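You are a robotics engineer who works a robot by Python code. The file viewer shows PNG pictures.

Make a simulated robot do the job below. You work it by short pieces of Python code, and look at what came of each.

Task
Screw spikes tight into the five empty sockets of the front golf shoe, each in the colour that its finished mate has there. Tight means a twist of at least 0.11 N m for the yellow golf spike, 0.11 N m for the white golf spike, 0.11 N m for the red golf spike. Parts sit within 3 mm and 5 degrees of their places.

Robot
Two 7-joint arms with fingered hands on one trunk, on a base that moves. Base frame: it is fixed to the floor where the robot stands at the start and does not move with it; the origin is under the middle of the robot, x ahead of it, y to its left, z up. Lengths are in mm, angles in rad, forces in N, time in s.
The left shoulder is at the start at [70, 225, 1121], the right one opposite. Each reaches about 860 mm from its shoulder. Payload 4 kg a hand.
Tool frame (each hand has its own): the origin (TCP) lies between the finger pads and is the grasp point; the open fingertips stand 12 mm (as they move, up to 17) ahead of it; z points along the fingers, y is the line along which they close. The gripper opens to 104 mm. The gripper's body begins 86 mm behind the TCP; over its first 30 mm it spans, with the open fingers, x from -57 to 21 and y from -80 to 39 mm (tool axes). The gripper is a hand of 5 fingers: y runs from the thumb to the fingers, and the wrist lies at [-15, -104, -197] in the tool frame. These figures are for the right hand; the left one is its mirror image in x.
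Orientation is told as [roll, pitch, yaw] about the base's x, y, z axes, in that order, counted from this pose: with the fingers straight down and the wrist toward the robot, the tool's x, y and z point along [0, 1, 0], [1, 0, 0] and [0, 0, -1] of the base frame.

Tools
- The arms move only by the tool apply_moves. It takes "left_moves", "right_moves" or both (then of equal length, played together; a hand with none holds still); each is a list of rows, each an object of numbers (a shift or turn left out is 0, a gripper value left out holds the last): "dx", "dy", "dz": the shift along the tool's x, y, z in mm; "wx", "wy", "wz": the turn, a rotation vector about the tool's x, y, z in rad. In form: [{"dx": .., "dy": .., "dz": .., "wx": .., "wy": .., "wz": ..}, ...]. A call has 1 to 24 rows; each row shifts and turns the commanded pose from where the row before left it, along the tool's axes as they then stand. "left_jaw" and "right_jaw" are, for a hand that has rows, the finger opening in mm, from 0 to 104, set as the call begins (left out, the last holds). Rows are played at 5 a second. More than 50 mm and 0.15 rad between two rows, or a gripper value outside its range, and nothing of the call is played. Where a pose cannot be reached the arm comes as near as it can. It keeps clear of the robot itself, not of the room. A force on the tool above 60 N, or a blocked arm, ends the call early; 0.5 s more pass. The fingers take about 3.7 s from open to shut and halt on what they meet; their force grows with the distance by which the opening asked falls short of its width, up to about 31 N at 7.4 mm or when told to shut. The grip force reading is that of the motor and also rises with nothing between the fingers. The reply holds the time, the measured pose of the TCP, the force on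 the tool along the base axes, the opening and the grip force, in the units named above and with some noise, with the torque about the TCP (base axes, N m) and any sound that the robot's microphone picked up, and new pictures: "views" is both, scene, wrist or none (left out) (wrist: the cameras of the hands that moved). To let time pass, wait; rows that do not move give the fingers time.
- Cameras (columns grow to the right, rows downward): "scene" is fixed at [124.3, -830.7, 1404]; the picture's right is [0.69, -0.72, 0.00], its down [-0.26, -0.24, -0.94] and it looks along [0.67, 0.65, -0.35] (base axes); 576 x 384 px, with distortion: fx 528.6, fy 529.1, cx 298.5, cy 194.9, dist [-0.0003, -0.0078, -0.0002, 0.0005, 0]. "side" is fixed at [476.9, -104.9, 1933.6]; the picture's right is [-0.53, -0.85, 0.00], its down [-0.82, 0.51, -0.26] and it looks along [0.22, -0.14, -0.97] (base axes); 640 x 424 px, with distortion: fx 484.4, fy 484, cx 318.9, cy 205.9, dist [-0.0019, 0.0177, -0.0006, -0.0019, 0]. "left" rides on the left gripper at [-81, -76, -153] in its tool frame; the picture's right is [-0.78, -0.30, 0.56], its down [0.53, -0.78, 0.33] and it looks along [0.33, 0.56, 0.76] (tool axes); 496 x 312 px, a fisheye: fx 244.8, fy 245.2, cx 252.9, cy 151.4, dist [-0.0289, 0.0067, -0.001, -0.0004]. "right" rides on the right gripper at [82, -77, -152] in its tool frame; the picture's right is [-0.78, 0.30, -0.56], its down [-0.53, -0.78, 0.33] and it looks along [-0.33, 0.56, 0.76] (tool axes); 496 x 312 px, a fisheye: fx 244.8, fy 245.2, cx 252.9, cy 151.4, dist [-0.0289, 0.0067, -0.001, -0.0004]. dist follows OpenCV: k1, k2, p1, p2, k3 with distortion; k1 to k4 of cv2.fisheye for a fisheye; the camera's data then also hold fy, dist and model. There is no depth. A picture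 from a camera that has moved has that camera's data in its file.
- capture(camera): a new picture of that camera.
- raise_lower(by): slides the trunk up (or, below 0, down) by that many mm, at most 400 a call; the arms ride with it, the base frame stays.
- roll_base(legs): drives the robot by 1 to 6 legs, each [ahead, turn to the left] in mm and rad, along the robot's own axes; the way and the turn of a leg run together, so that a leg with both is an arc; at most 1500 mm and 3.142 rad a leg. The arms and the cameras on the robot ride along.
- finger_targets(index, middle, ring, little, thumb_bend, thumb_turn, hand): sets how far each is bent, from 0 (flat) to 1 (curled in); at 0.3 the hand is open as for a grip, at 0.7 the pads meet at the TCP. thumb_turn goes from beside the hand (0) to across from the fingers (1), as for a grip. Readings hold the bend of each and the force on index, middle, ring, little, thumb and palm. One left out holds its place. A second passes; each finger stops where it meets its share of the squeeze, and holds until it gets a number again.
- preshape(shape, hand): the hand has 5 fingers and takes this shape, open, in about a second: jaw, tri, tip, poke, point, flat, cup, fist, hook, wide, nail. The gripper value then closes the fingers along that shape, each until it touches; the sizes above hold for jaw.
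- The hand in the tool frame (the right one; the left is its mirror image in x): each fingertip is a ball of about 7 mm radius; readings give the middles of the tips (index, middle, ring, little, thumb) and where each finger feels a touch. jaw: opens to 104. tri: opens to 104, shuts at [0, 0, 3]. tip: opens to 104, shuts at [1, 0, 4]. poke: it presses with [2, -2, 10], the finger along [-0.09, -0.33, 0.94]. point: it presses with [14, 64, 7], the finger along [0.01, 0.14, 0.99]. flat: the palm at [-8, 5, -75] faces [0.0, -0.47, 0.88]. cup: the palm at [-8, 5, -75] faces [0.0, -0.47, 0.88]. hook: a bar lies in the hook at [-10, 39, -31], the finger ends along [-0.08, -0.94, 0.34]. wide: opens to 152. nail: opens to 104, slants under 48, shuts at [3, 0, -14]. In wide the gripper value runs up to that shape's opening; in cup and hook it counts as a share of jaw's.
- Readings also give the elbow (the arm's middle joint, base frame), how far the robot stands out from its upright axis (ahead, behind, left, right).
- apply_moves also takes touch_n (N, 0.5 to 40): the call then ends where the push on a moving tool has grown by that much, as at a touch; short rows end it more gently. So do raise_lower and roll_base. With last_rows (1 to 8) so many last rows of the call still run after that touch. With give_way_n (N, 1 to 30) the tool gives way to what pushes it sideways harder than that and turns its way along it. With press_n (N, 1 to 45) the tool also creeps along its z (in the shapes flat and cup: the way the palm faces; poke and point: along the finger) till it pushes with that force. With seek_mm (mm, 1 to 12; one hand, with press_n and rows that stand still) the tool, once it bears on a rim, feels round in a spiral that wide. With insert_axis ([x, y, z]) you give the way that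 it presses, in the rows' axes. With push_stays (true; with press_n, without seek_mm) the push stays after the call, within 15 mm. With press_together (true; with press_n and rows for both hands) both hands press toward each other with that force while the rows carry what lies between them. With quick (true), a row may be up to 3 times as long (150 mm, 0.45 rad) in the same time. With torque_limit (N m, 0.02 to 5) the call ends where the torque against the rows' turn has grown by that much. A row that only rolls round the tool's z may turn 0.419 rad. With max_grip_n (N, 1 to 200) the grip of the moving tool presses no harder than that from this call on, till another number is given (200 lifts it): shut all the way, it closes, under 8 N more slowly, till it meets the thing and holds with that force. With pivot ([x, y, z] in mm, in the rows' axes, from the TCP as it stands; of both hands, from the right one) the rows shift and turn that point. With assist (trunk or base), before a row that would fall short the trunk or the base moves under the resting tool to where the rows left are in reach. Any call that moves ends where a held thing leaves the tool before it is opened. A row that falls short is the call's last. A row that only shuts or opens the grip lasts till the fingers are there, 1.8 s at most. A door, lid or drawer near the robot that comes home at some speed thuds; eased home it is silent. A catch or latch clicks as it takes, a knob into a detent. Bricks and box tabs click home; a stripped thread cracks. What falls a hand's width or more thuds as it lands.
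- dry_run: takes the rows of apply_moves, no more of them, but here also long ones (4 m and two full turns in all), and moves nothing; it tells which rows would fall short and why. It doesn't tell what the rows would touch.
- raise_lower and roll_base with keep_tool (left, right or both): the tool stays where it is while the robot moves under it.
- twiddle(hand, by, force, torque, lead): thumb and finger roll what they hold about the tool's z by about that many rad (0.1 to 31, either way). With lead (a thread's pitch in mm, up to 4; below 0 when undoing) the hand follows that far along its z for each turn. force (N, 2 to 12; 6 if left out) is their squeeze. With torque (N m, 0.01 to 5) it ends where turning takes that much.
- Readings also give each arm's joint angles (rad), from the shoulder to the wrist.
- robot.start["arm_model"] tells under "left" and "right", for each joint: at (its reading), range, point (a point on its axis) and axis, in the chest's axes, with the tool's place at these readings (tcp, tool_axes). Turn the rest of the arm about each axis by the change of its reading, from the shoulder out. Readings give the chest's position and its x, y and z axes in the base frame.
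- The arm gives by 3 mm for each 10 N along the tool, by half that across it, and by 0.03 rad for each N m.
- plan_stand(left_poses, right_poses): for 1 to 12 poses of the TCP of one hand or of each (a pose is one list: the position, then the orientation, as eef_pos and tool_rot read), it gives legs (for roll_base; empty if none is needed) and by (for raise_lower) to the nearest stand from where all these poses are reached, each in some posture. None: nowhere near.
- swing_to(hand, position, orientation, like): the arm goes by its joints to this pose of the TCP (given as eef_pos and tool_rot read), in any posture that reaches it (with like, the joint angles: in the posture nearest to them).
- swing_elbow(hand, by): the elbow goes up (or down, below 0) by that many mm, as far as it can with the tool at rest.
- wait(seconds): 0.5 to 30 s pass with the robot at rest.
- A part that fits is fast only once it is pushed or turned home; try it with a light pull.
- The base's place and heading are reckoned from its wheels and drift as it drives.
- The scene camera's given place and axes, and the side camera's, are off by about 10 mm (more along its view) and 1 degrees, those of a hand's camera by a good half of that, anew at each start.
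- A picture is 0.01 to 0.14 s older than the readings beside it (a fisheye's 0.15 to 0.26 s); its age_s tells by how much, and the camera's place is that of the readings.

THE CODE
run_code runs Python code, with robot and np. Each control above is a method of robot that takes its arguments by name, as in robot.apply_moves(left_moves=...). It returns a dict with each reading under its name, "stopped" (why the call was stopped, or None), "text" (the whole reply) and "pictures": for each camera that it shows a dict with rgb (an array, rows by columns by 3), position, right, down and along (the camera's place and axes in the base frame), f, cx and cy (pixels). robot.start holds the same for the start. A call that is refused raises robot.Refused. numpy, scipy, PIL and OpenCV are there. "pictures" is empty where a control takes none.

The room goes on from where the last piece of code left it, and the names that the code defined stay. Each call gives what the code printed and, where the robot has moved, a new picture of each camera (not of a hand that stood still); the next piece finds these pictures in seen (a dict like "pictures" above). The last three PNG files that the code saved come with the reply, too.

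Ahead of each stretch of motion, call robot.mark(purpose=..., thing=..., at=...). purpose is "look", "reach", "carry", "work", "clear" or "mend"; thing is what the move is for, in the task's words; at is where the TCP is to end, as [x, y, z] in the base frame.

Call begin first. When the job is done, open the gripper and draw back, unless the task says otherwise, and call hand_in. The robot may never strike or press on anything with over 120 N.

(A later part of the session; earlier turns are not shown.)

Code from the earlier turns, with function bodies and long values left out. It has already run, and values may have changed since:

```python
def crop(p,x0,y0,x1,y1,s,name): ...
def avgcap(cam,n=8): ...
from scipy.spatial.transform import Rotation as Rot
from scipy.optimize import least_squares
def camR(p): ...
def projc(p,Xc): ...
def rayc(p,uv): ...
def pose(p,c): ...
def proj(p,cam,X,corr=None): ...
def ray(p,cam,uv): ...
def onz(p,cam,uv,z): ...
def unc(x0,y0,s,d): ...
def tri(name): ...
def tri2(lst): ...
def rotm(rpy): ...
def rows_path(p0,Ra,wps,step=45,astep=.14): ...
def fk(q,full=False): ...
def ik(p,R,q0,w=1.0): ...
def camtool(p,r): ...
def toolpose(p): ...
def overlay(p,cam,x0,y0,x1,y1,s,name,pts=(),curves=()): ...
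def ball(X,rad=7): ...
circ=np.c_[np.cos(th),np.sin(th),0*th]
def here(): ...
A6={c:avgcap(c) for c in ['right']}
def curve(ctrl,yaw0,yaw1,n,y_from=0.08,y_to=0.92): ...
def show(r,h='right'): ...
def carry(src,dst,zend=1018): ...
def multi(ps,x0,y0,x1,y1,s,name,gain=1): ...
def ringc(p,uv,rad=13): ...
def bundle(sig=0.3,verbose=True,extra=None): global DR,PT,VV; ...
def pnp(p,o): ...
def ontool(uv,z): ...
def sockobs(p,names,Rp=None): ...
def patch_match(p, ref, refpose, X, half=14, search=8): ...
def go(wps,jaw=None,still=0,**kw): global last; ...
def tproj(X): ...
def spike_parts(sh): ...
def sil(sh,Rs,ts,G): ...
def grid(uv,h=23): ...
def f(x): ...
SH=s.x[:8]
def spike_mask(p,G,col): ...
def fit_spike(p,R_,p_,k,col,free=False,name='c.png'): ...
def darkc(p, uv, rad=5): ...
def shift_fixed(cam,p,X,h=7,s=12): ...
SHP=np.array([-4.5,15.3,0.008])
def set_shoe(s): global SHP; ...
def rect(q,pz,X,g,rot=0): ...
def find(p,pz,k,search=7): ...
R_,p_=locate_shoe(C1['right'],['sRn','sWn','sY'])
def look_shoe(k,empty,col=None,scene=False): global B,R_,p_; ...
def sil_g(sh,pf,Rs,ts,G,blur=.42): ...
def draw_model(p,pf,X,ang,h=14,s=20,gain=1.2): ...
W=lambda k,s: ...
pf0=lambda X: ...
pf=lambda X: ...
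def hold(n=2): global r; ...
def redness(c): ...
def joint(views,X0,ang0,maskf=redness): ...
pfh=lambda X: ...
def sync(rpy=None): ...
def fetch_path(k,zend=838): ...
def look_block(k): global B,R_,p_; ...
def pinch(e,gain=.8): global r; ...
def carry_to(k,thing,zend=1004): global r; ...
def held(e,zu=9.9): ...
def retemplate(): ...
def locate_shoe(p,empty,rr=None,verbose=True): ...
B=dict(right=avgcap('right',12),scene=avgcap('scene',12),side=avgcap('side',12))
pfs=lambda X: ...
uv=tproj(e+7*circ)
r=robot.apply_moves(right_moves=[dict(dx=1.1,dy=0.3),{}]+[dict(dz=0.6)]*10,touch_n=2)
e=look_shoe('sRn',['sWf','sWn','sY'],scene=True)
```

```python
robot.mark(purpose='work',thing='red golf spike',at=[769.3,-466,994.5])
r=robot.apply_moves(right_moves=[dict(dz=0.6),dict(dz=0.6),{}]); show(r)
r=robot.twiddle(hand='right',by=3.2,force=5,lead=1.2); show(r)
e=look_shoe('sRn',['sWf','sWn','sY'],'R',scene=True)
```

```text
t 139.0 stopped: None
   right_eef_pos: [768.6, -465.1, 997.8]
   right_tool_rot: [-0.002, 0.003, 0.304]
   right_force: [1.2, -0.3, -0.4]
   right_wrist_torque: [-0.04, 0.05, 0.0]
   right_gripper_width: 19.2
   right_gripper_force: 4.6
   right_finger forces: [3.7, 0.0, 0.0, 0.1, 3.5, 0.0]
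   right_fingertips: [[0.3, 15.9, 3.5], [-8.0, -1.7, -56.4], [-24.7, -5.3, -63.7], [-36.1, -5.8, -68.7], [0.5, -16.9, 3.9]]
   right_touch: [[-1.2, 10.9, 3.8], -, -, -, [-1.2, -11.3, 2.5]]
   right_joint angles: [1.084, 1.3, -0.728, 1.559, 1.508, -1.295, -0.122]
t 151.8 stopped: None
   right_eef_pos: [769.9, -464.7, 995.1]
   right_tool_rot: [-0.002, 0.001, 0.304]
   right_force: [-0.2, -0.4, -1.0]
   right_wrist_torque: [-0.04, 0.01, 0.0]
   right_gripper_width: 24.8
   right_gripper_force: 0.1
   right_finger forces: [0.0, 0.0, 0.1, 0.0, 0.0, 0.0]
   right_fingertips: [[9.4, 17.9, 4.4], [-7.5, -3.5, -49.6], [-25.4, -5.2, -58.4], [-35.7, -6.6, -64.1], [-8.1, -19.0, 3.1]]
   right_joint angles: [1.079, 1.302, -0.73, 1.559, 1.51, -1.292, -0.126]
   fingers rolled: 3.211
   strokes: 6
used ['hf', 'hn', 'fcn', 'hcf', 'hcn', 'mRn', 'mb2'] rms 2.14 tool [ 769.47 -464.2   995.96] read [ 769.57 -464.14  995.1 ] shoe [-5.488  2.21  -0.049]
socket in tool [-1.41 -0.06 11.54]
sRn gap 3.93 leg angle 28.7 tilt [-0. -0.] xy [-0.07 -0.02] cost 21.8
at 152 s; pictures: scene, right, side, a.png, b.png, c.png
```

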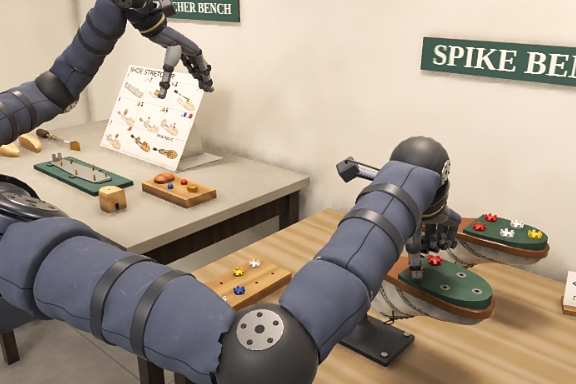

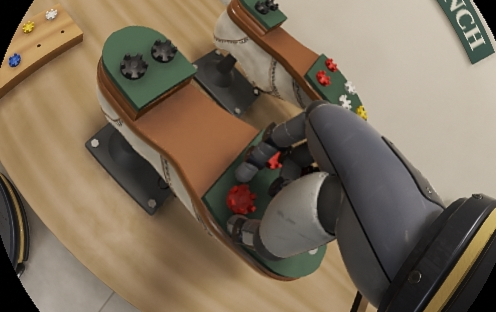

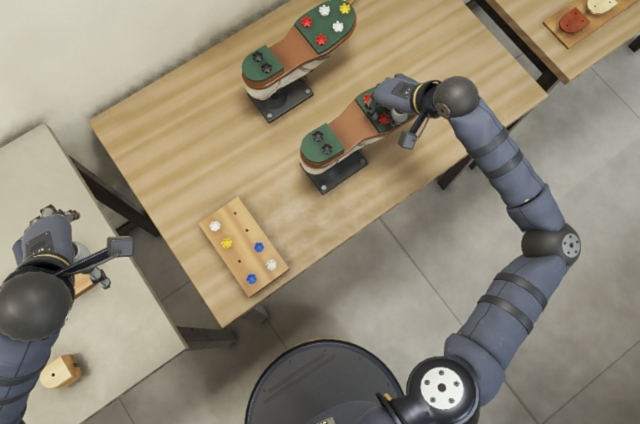

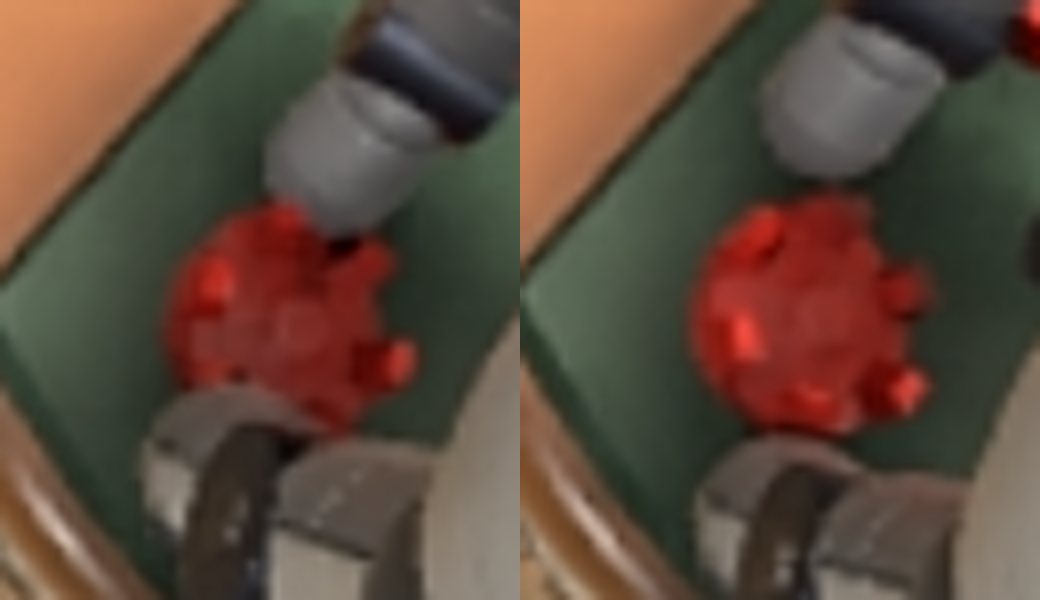

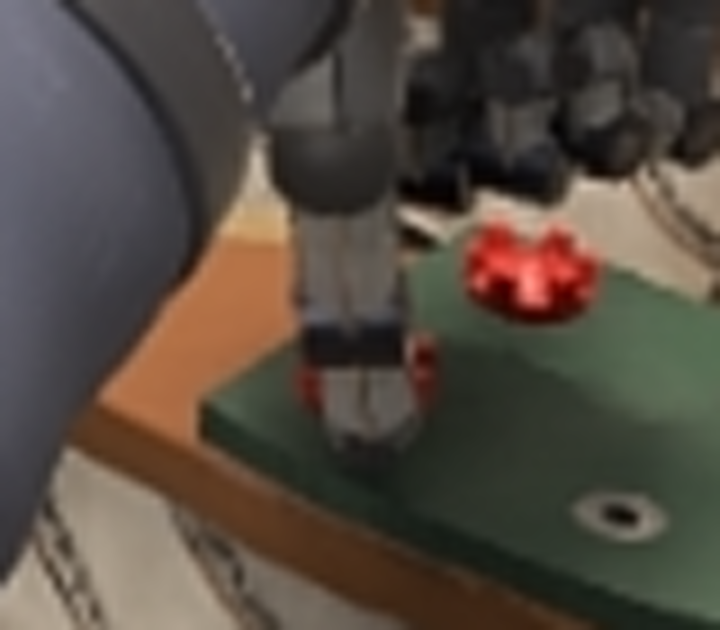

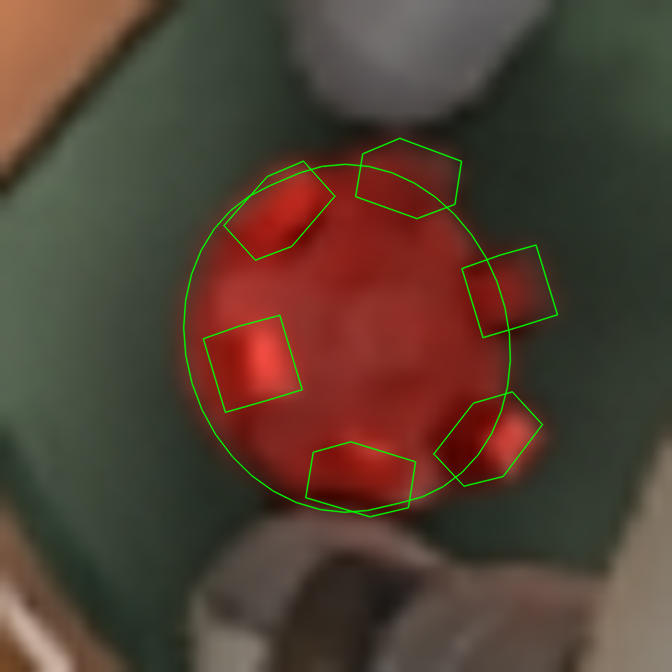

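```python
r=robot.apply_moves(right_moves=[dict(dx=-1.3,dz=0.3)])
r=robot.twiddle(hand='right',by=11,force=4,torque=0.06,lead=0.4); show(r)
e=look_shoe('sRn',['sWf','sWn','sY'],'R',scene=True)
```

```text
t 192.6 stopped: None
   right_eef_pos: [770.6, -467.0, 998.3]
   right_tool_rot: [-0.002, 0.001, 0.304]
   right_force: [0.8, -0.2, -0.1]
   right_mean force: [0.7, 0.06, -0.16]
   right_wrist_torque: [0.02, -0.02, 0.02]
   right_gripper_width: 24.5
   right_gripper_force: 0.1
   right_finger forces: [0.1, 0.1, 0.0, 0.0, 0.0, 0.0]
   right_fingertips: [[5.1, 20.7, 4.6], [-9.1, -2.9, -48.3], [-24.5, -7.1, -55.7], [-35.3, -6.9, -62.8], [-4.6, -19.7, 3.4]]
   right_joint angles: [1.084, 1.299, -0.726, 1.552, 1.51, -1.297, -0.129]
   fingers rolled: 10.978
   strokes: 19
used ['hf', 'hn', 'fcn', 'hcf', 'hcn', 'mRn', 'mb2'] rms 1.65 tool [ 769.89 -465.73  997.48] read [ 770.25 -466.03  997.72] shoe [-5.907  1.615 -0.051]
socket in tool [-0.18 -0.56 13.06]
sRn gap 2.13 leg angle 13.7 tilt [-0. -0.] xy [-0.    0.08] cost 21.9
at 193 s; pictures: scene, side, a.png, b.png, c.png
```

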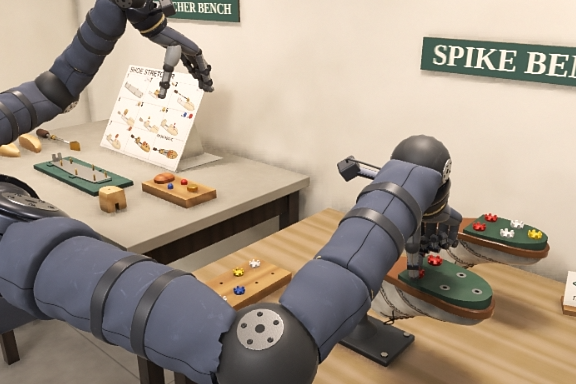

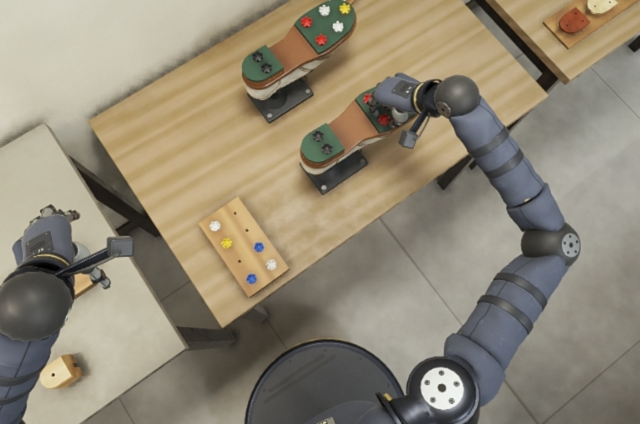

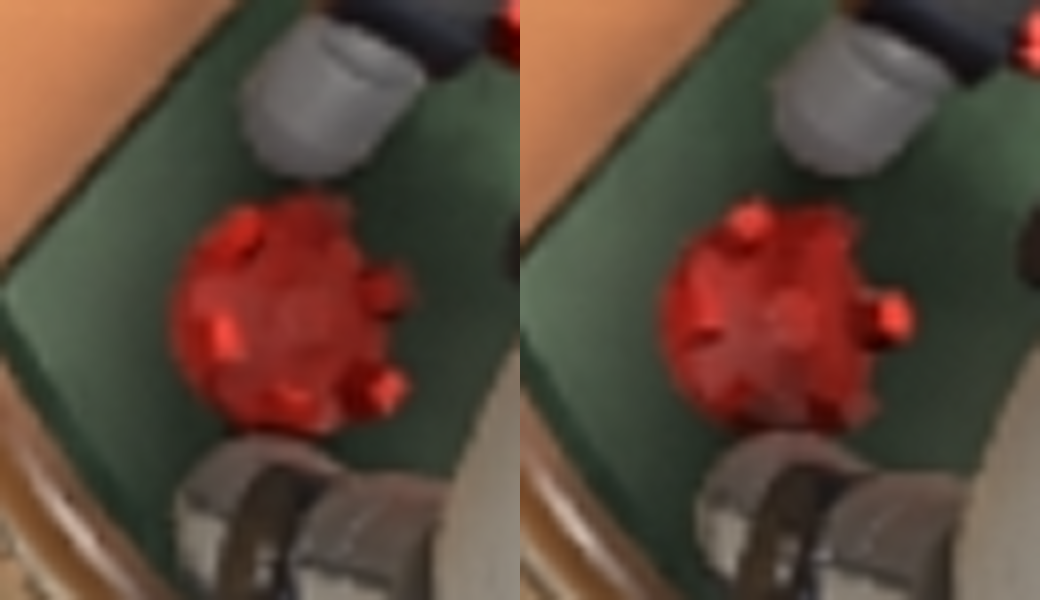

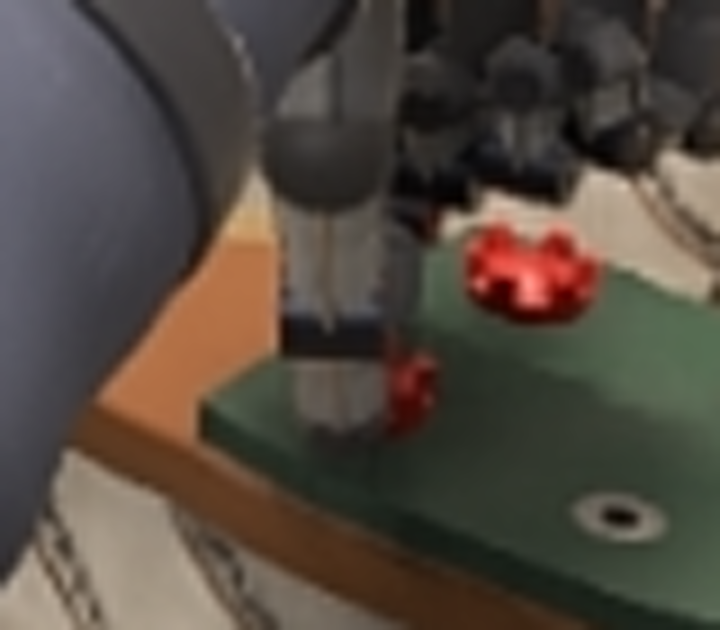

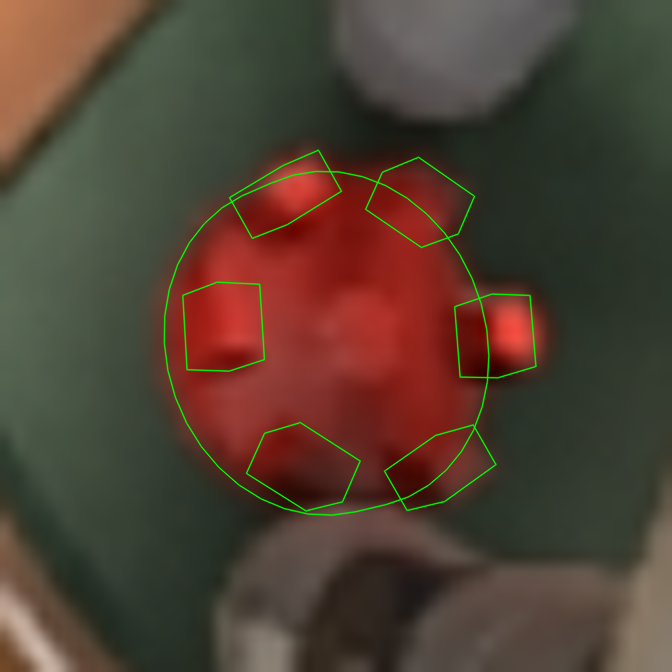

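```python
r=robot.apply_moves(right_moves=[dict(dz=1.6),dict(dz=1.4)]);print(r['right_eef_pos'],r['right_finger forces'])
r=robot.twiddle(hand='right',by=6.3,force=4,torque=0.06); show(r)
e=look_shoe('sRn',['sWf','sWn','sY'],'R',scene=True)
```

```text
[770.9, -464.8, 996.0] [0.1, 0.1, 0.0, 0.0, 0.1, 0.0]
t 242.2 stopped: it turns too hard, or the strokes slip, at about 0.05 N m
   right_eef_pos: [762.1, -461.3, 997.7]
   right_tool_rot: [-0.006, -0.009, 0.655]
   right_force: [0.5, -0.6, -0.8]
   right_wrist_torque: [0.02, -0.05, -0.01]
   right_gripper_width: 39.4
   right_gripper_force: 0.1
   right_finger forces: [0.1, 0.0, 0.1, 0.1, 0.0, 0.0]
   right_fingertips: [[-0.4, 27.6, 3.5], [-9.1, -3.2, -46.7], [-25.0, -7.1, -54.7], [-36.0, -8.3, -62.1], [-0.5, -27.1, 3.5]]
   right_joint angles: [1.035, 1.236, -0.611, 1.429, 1.672, -1.424, -0.552]
   fingers rolled: 1.257
   strokes: 2
   stopped: it turns too hard, or the strokes slip, at about 0.05 N m
used ['hf', 'hn', 'fcn'] rms 0.68 tool [ 761.64 -460.8   995.9 ] read [ 761.65 -460.82  996.94] shoe [-1.739 -2.656 -0.004]
socket in tool [-15.87   2.77  11.61]
sRn gap 0.93 leg angle 6.1 tilt [ 0. -0.] xy [0.   0.04] cost 31.9
at 242 s; pictures: scene, right, side, a.png, b.png, c.png
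```

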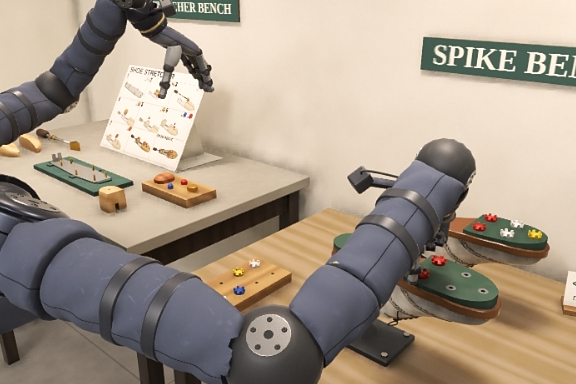

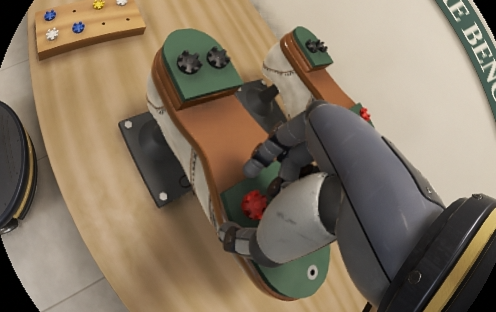

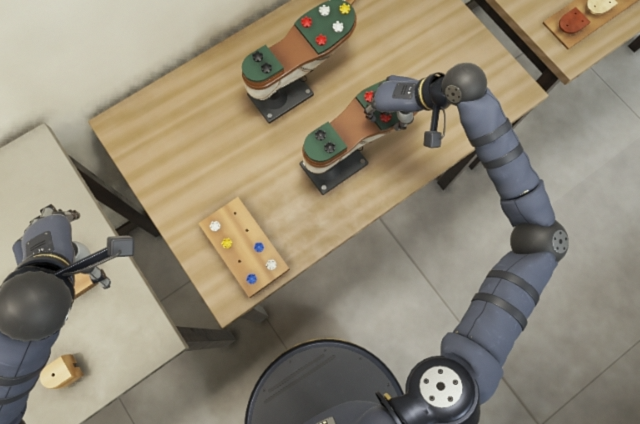

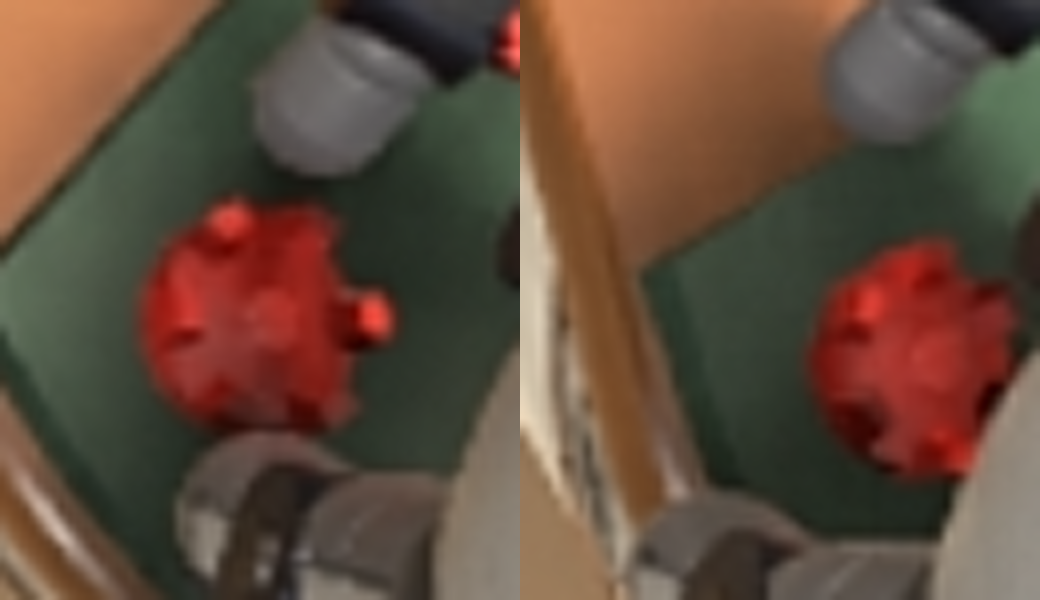

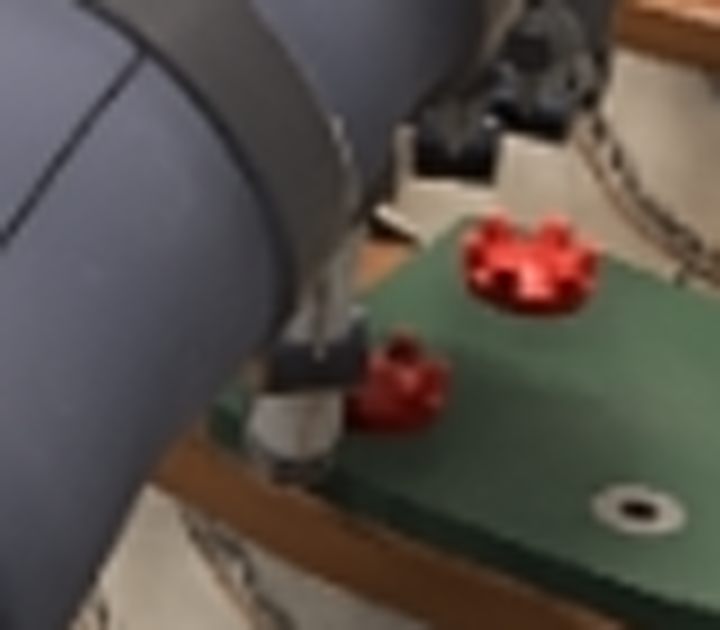

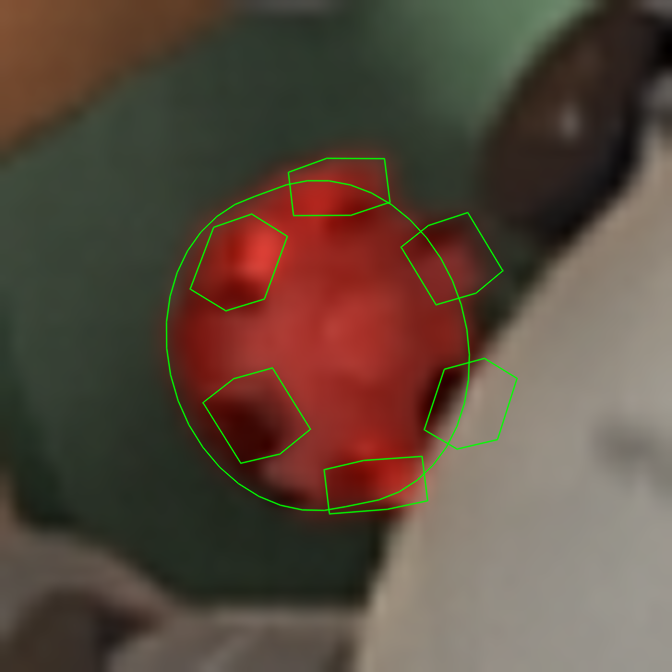

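```python
robot.mark(purpose='reach',thing='red golf spike',at=[float(PT['sRn'][0]),float(PT['sRn'][1]),995.3])
retemplate()
rows=[dict(dx=-1.5,dy=1.5),dict(dx=-4,dy=1.2),dict(dx=-5,dy=0.5),dict(dx=-3.6,dz=0.4),dict(dx=-1.5,dz=0.5),{},{}]
r=robot.apply_moves(right_moves=rows,right_jaw=34); show(r)
e=look_shoe('sRn',['sWf','sWn','sY'],'R')
```

```text
t 243.7 stopped: None
   right_eef_pos: [773.2, -471.7, 997.2]
   right_tool_rot: [-0.005, 0.0, 0.651]
   right_force: [-0.6, 0.0, -0.5]
   right_mean force: [0.16, -0.27, -0.15]
   right_wrist_torque: [-0.02, 0.01, -0.01]
   right_gripper_width: 36.4
   right_gripper_force: 0.1
   right_finger forces: [0.0, 0.0, 0.1, 0.1, 0.0, 0.0]
   right_fingertips: [[1.1, 24.2, 3.6], [-9.5, -4.1, -47.7], [-25.0, -7.1, -54.7], [-36.8, -7.9, -61.9], [0.1, -23.0, 4.1]]
   right_joint angles: [1.077, 1.19, -0.621, 1.344, 1.639, -1.459, -0.595]
used ['sY', 'hf', 'hn', 'fcn', 'hcn', 'mb1'] rms 1.17 tool [ 773.43 -471.55  995.87] read [ 773.54 -472.07  996.05] shoe [-1.308 -3.387 -0.017]
socket in tool [-0.71  0.19 11.46]
sRn gap 1.47 leg angle 5.8 tilt [ 0. -0.] xy [-0.08 -0.06] cost 20.0
at 244 s; pictures: scene, right, side, a.png, c.png
```

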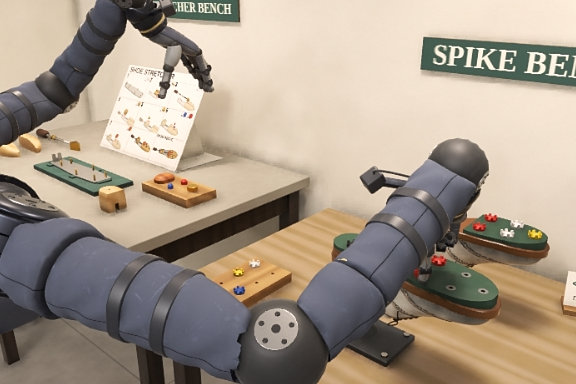

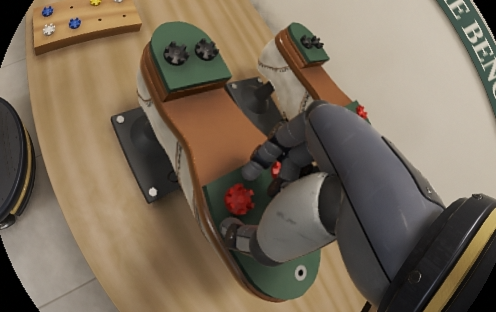

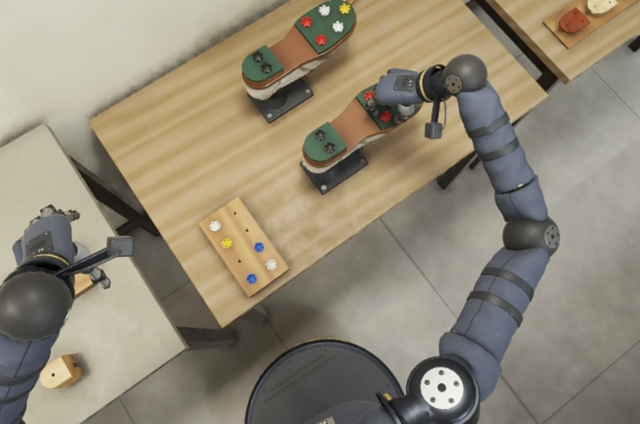

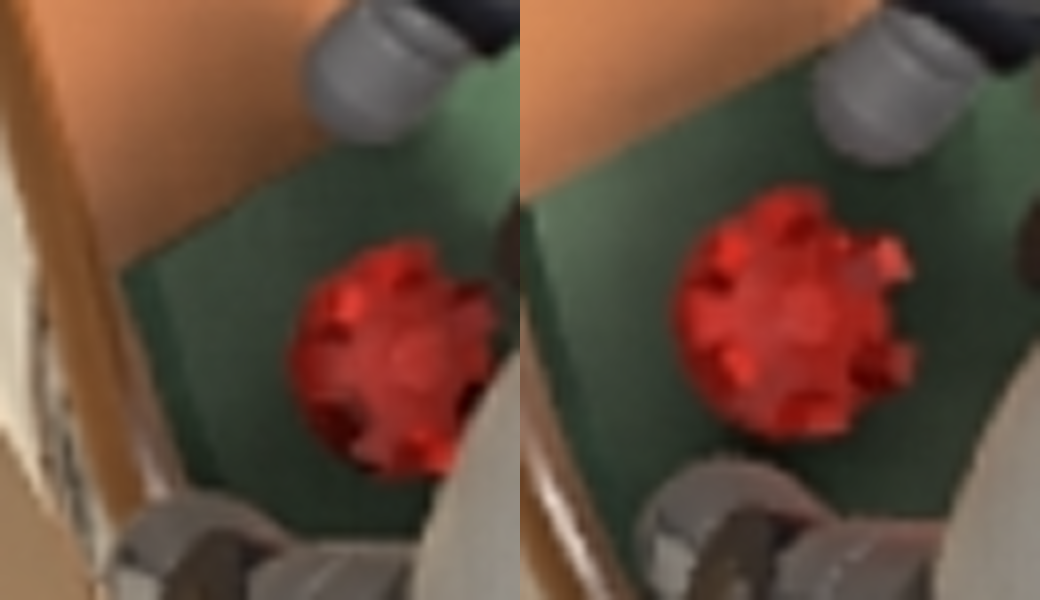

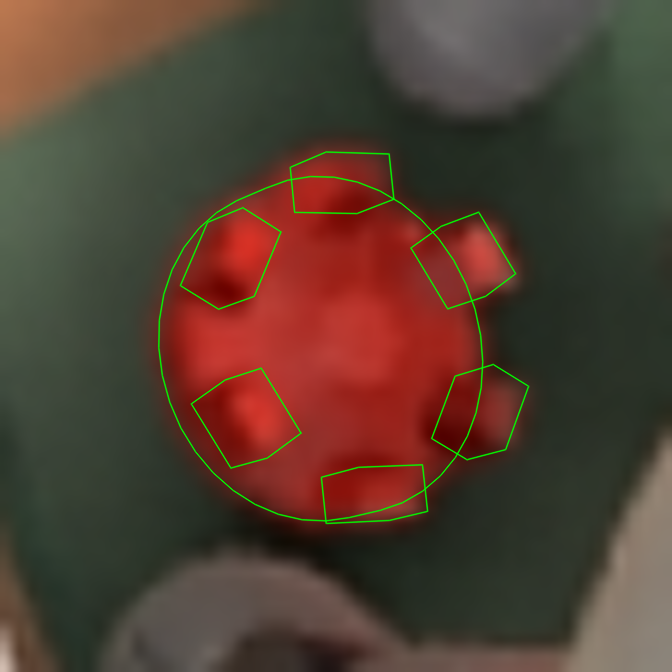

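```python
robot.mark(purpose='work',thing='red golf spike',at=[float(PT['sRn'][0]),float(PT['sRn'][1]),995.])
r=robot.apply_moves(right_moves=[dict(dx=-0.3,dy=0.3,dz=1.2),{},{},{},{}],right_jaw=0,max_grip_n=20); show(r)
r=robot.apply_moves(right_moves=[{}]*3,press_n=5); show(r)
e=look_shoe('sRn',['sWf','sWn','sY'],scene=True)
```

```text
t 245.2 stopped: None
   right_eef_pos: [772.8, -472.3, 994.3]
   right_tool_rot: [-0.005, 0.0, 0.651]
   right_force: [-0.5, -0.5, 0.5]
   right_mean force: [-0.33, -0.15, 0.01]
   right_wrist_torque: [-0.03, 0.01, -0.04]
   right_gripper_width: 21.5
   right_gripper_force: 18.7
   right_finger forces: [11.3, 0.1, 0.1, 0.0, 11.8, 0.1]
   right_fingertips: [[1.4, 15.2, 4.2], [-9.3, -5.0, -50.3], [-25.1, -6.4, -57.8], [-36.2, -8.2, -63.6], [0.4, -15.0, 2.2]]
   right_touch: [[-0.5, 12.0, 4.0], -, -, -, [-1.3, -9.8, 3.9]]
   right_joint angles: [1.075, 1.19, -0.621, 1.344, 1.639, -1.457, -0.595]
t 246.7 stopped: stopped in row 3 (right hand): the held thing left the tool; the commanded pose is now the measured one
   right_eef_pos: [769.5, -470.8, 998.3]
   right_tool_rot: [0.0, -0.001, 0.655]
   right_force: [-7.5, 2.9, 3.3]
   right_mean force: [-3.26, 3.4, 4.73]
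   right_wrist_torque: [0.01, 0.06, -0.02]
   right_gripper_width: 7.3
   right_gripper_force: 0.0
   right_finger forces: [8.0, 0.0, 0.0, 0.0, 0.0, 0.0]
   right_fingertips: [[3.8, 1.6, 0.7], [-8.6, -4.1, -46.7], [-25.4, -7.4, -55.7], [-35.7, -9.2, -62.5], [-1.0, -12.8, 3.5]]
   right_touch: [[-2.1, 2.3, 6.9], -, -, -, -]
   right_joint angles: [1.072, 1.197, -0.618, 1.353, 1.648, -1.461, -0.59]
   stopped in row 3 (right hand): the held thing left the tool; the commanded pose is now the measured one
used ['hf', 'hn', 'fcn', 'hcn', 'mb1'] rms 0.72 tool [ 769.95 -470.09  997.19] read [ 769.27 -470.23  997.58] shoe [ 5.984 -1.983  0.03 ]
socket in tool [-8.48  7.96 12.79]
at 247 s; pictures: scene, right, side, a.png, b.png
```

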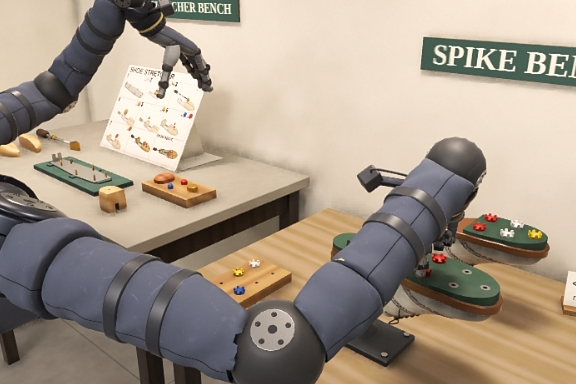

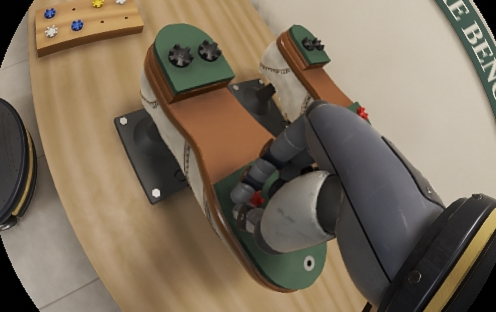

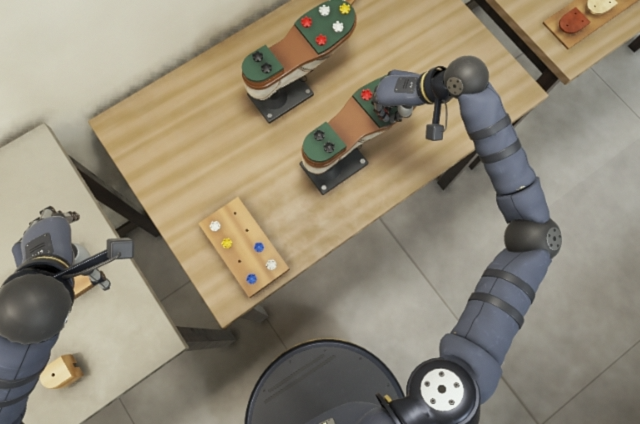

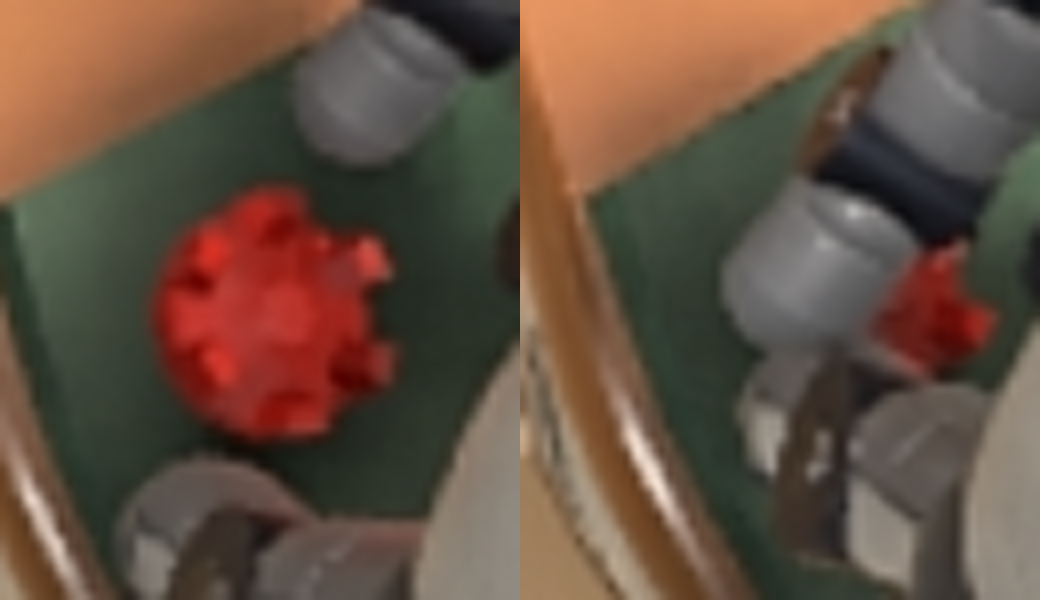

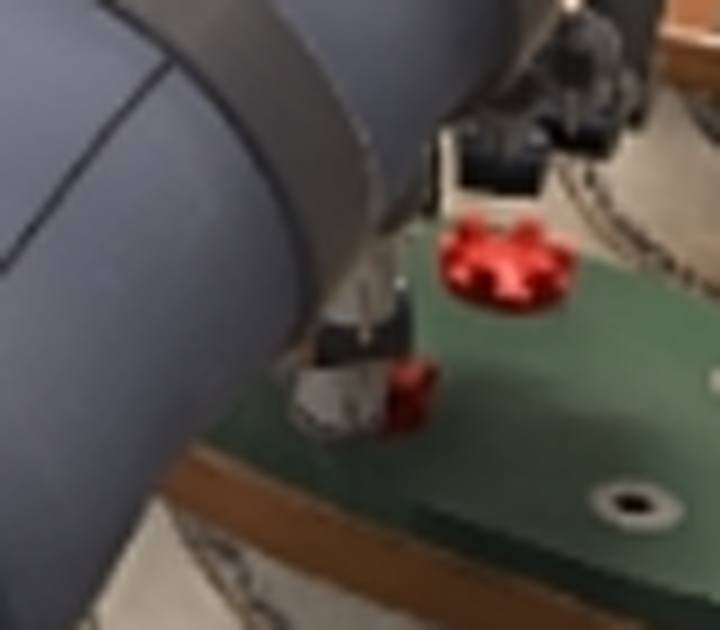

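```python
robot.mark(purpose='mend',thing='red golf spike',at=[float(PT['sRn'][0]),float(PT['sRn'][1]),994.2])
r=robot.apply_moves(right_moves=[dict(dx=0.5,dz=-2.5),dict(dz=-3.5)]);
r=robot.apply_moves(right_moves=[dict(dx=-1.5,dy=1.5,dz=-0.5),dict(dx=-3,dy=2.8),dict(dx=-3,dy=2.6),dict(dx=-1.5,dy=1.1),{}],right_jaw=32); show(r)
e=look_shoe('sRn',['sWf','sWn','sY'],'R')
```

```text
t 249.5 stopped: None
   right_eef_pos: [783.1, -475.6, 1001.7]
   right_tool_rot: [-0.001, 0.0, 0.651]
   right_force: [0.3, 0.6, -0.3]
   right_wrist_torque: [-0.04, 0.0, 0.01]
   right_gripper_width: 34.6
   right_gripper_force: 0.1
   right_finger forces: [0.1, 0.0, 0.0, 0.1, 0.0, 0.0]
   right_fingertips: [[-0.4, 23.1, 4.2], [-9.4, -3.8, -46.9], [-24.9, -7.0, -54.5], [-35.7, -8.1, -61.9], [-0.5, -23.3, 3.0]]
   right_joint angles: [1.121, 1.15, -0.625, 1.286, 1.611, -1.489, -0.613]
used ['hf', 'hn', 'hcn', 'mb1'] rms 0.60 tool [ 782.85 -474.35 1001.38] read [ 782.98 -475.1  1001.48] shoe [ 5.404 -1.233  0.025]
socket in tool [ 3.85  0.4  16.96]
sRn gap 2.26 leg angle 3.4 tilt [ 0. -0.] xy [-0.08 -0.29] cost 24.6
at 250 s; pictures: scene, right, side, a.png, c.png
```

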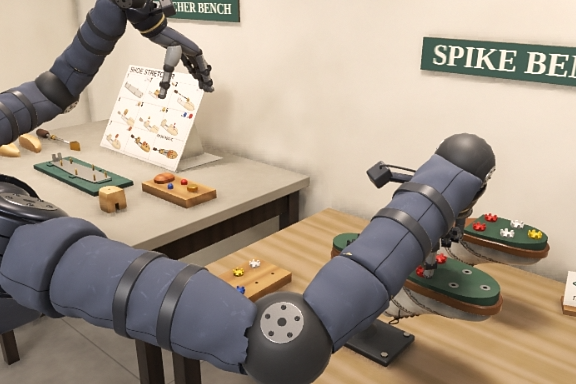

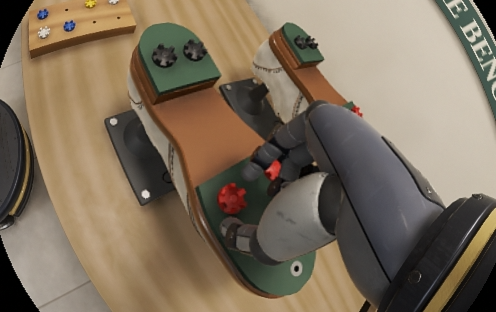

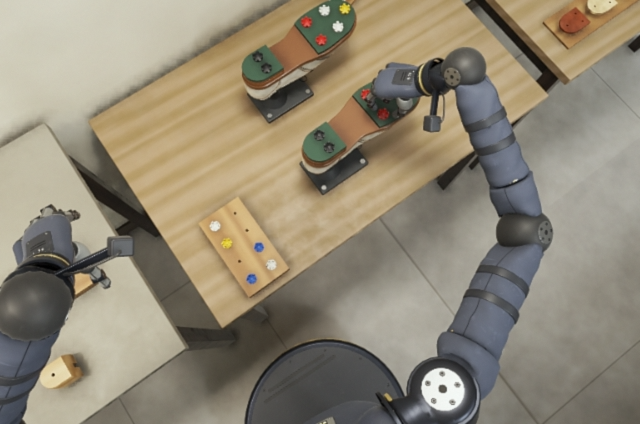

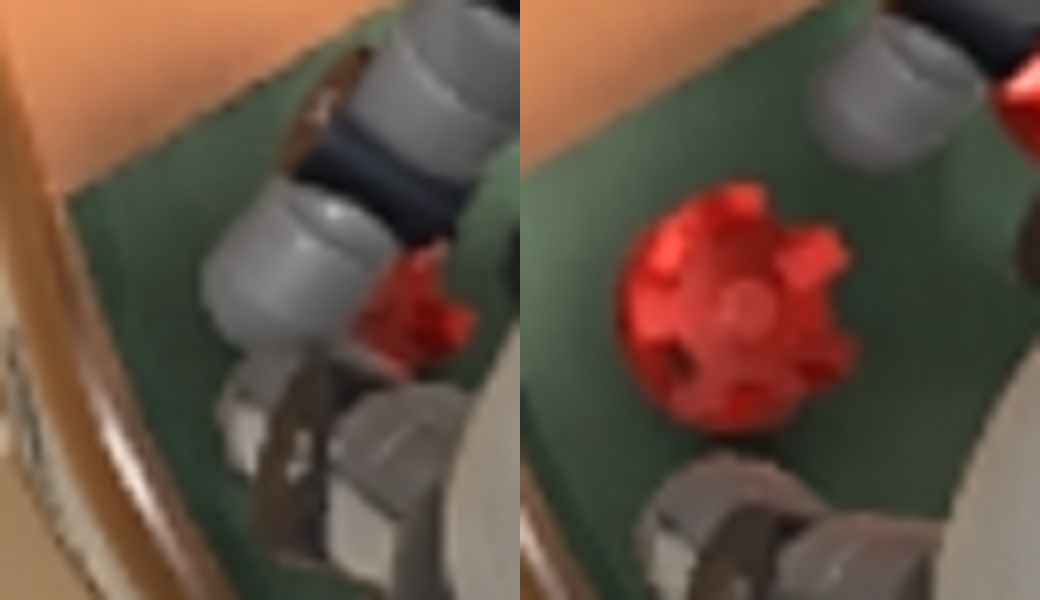

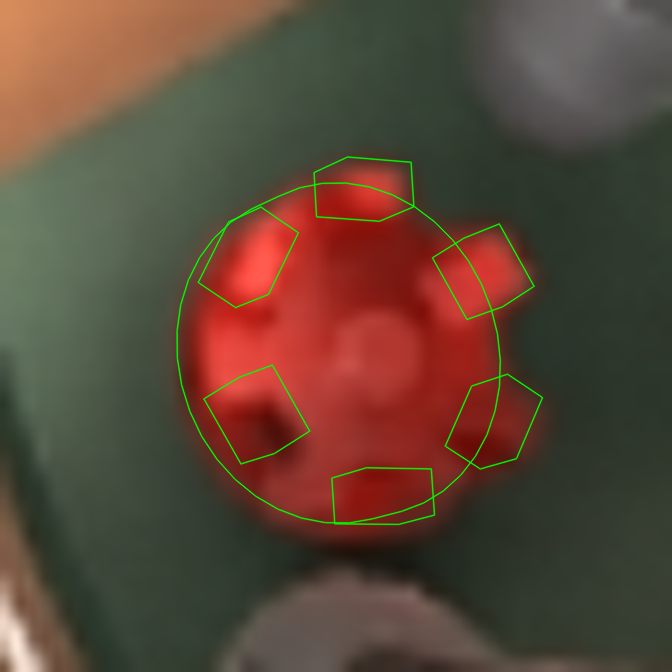

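```python
def spike_xy(k,col,gap=1.4):
    p=B['right'];G=grid(tproj((PT[k]+[0,0,5]-p_)@R_)[0],21);m=spike_mask(p,G,col)
    mdl=lambda x:(R_.T@Rot.from_rotvec([0,0,x[2]]).as_matrix(),R_.T@(PT[k]+[x[0],x[1],gap]-p_))
    s=min((least_squares(lambda x:sil(SH,*mdl(x),G)-m,[0,0,a],x_scale=[1,1,.1],max_nfev=15) for a in(0.05,.4,.75)),key=lambda s:s.cost)
    e=R_.T@(PT[k]+[s.x[0],s.x[1],0]-p_);print('spike axis in tool',e.round(2),'legs to shoe %.1f'%(np.degrees(s.x[2]-SHP[2])%60));return e
e=spike_xy('sRn','R')
r=robot.apply_moves(right_moves=[dict(dx=float(e[0]*.6),dy=float((e[1]+.2)*.6),dz=2),dict(dx=float(e[0]*.4),dy=float((e[1]+.2)*.4),dz=2),dict(dz=1.5)]+[dict(dz=0.5)]*9,touch_n=1.2); show(r)
e=look_shoe('sRn',['sWf','sWn','sY']);e=spike_xy('sRn','R')
```

```text
spike axis in tool [ 2.87 -0.12 16.96] legs to shoe 4.9
t 252.0 stopped: stopped in row 10 (right hand): the force on the tool changed by as much as was asked; the commanded pose now lies on the row's line, as far along as the tool got
   right_eef_pos: [781.7, -472.7, 993.6]
   right_tool_rot: [-0.001, -0.001, 0.651]
   right_force: [0.0, 1.1, 1.1]
   right_wrist_torque: [0.01, 0.02, 0.01]
   right_gripper_width: 34.3
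   right_gripper_force: 0.1
   right_finger forces: [0.9, 0.0, 0.1, 0.0, 0.0, 0.1]
   right_fingertips: [[-0.4, 23.1, 4.2], [-9.4, -3.8, -46.9], [-24.9, -7.0, -54.5], [-35.7, -8.1, -61.9], [-0.5, -23.3, 3.0]]
   right_touch: [[2.8, 25.3, 11.8], -, -, -, -]
   right_joint angles: [1.091, 1.162, -0.621, 1.309, 1.62, -1.466, -0.609]
   stopped in row 10 (right hand): the force on the tool changed by as much as was asked; the commanded pose now lies on the row's line, as far along as the tool got
used ['sY', 'hf', 'hn', 'fcn', 'hcn', 'mb1'] rms 1.03 tool [ 781.59 -471.76  993.76] read [ 781.69 -472.16  993.54] shoe [ 6.301 -1.16   0.029]
socket in tool [0.44 0.55 9.34]
spike axis in tool [0.47 0.44 9.34] legs to shoe 5.7
at 252 s; pictures: scene, right, side, a.png
```

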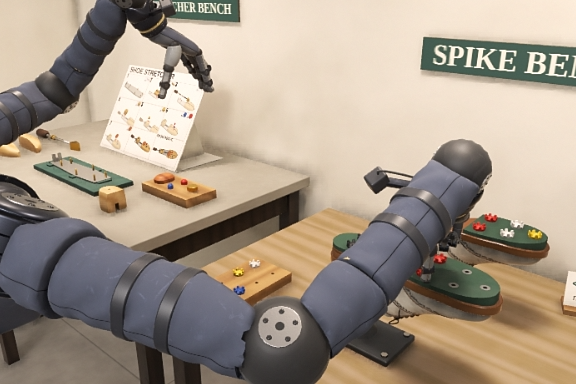

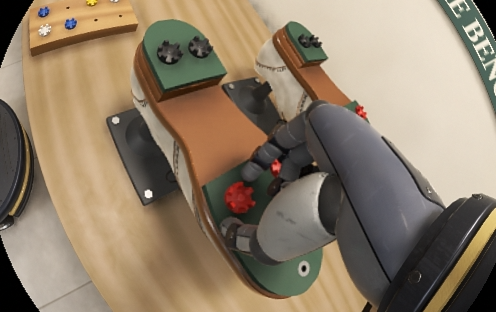

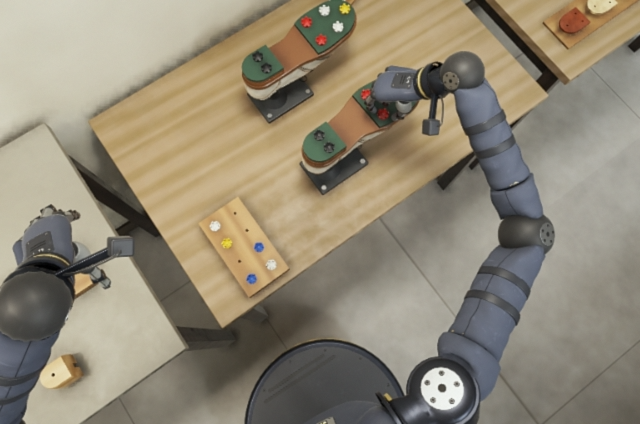

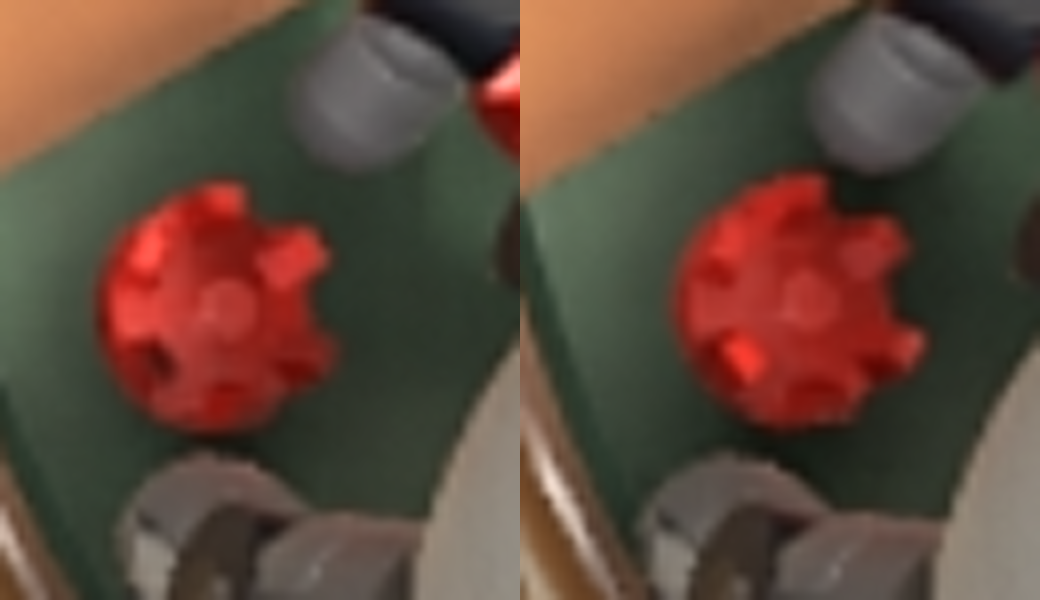

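```python
robot.mark(purpose='work',thing='red golf spike',at=[float(PT['sRn'][0]),float(PT['sRn'][1]),994.2])
retemplate()
r=robot.apply_moves(right_moves=[dict(dx=0.2,dy=0.5,dz=-0.6),{},{},{},{}],right_jaw=0,max_grip_n=10); show(r)
if not r['stopped'] and r['right_gripper_width']>15:
    r=robot.apply_moves(right_moves=[dict(wz=0.04)]*5+[{}],torque_limit=0.17); show(r)
e=look_shoe('sRn',['sWf','sWn','sY'],scene=True)
```

```text
t 254.3 stopped: None
   right_eef_pos: [782.4, -473.3, 994.8]
   right_tool_rot: [-0.001, 0.0, 0.651]
   right_force: [1.5, 0.9, -0.6]
   right_mean force: [1.23, 1.07, 0.14]
   right_wrist_torque: [0.02, 0.0, -0.01]
   right_gripper_width: 19.3
   right_gripper_force: 9.6
   right_finger forces: [10.3, 0.0, 0.0, 0.0, 8.6, 0.0]
   right_fingertips: [[0.3, 15.7, 4.0], [-7.4, -3.0, -57.5], [-24.7, -5.6, -64.2], [-35.8, -5.2, -69.8], [-0.2, -15.9, 2.7]]
   right_touch: [[0.0, 11.4, 4.1], -, -, -, [0.6, -10.8, 4.2]]
   right_joint angles: [1.094, 1.159, -0.621, 1.307, 1.618, -1.47, -0.607]
t 256.0 stopped: None
   right_eef_pos: [782.1, -473.7, 995.0]
   right_tool_rot: [0.001, 0.005, 0.457]
   right_force: [0.0, 0.6, 0.8]
   right_wrist_torque: [0.0, -0.01, 0.06]
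   right_gripper_width: 19.4
   right_gripper_force: 9.7
   right_finger forces: [8.4, 0.0, 0.1, 0.0, 8.2, 0.0]
   right_fingertips: [[0.3, 15.7, 4.0], [-7.7, -2.4, -58.8], [-24.9, -4.1, -66.0], [-37.4, -4.9, -70.9], [-0.7, -16.0, 2.9]]
   right_touch: [[1.9, 10.5, 4.2], -, -, -, [-2.1, -10.7, 4.3]]
   right_joint angles: [1.059, 1.203, -0.627, 1.407, 1.539, -1.391, -0.37]
used ['hf', 'hn', 'fcn', 'hcn', 'mb1'] rms 0.95 tool [ 781.55 -472.9   995.55] read [ 782.08 -472.9   995.06] shoe [ 5.736 -2.314  0.025]
socket in tool [ 0.84  0.08 11.13]
at 256 s; pictures: scene, right, side, a.png, b.png
```

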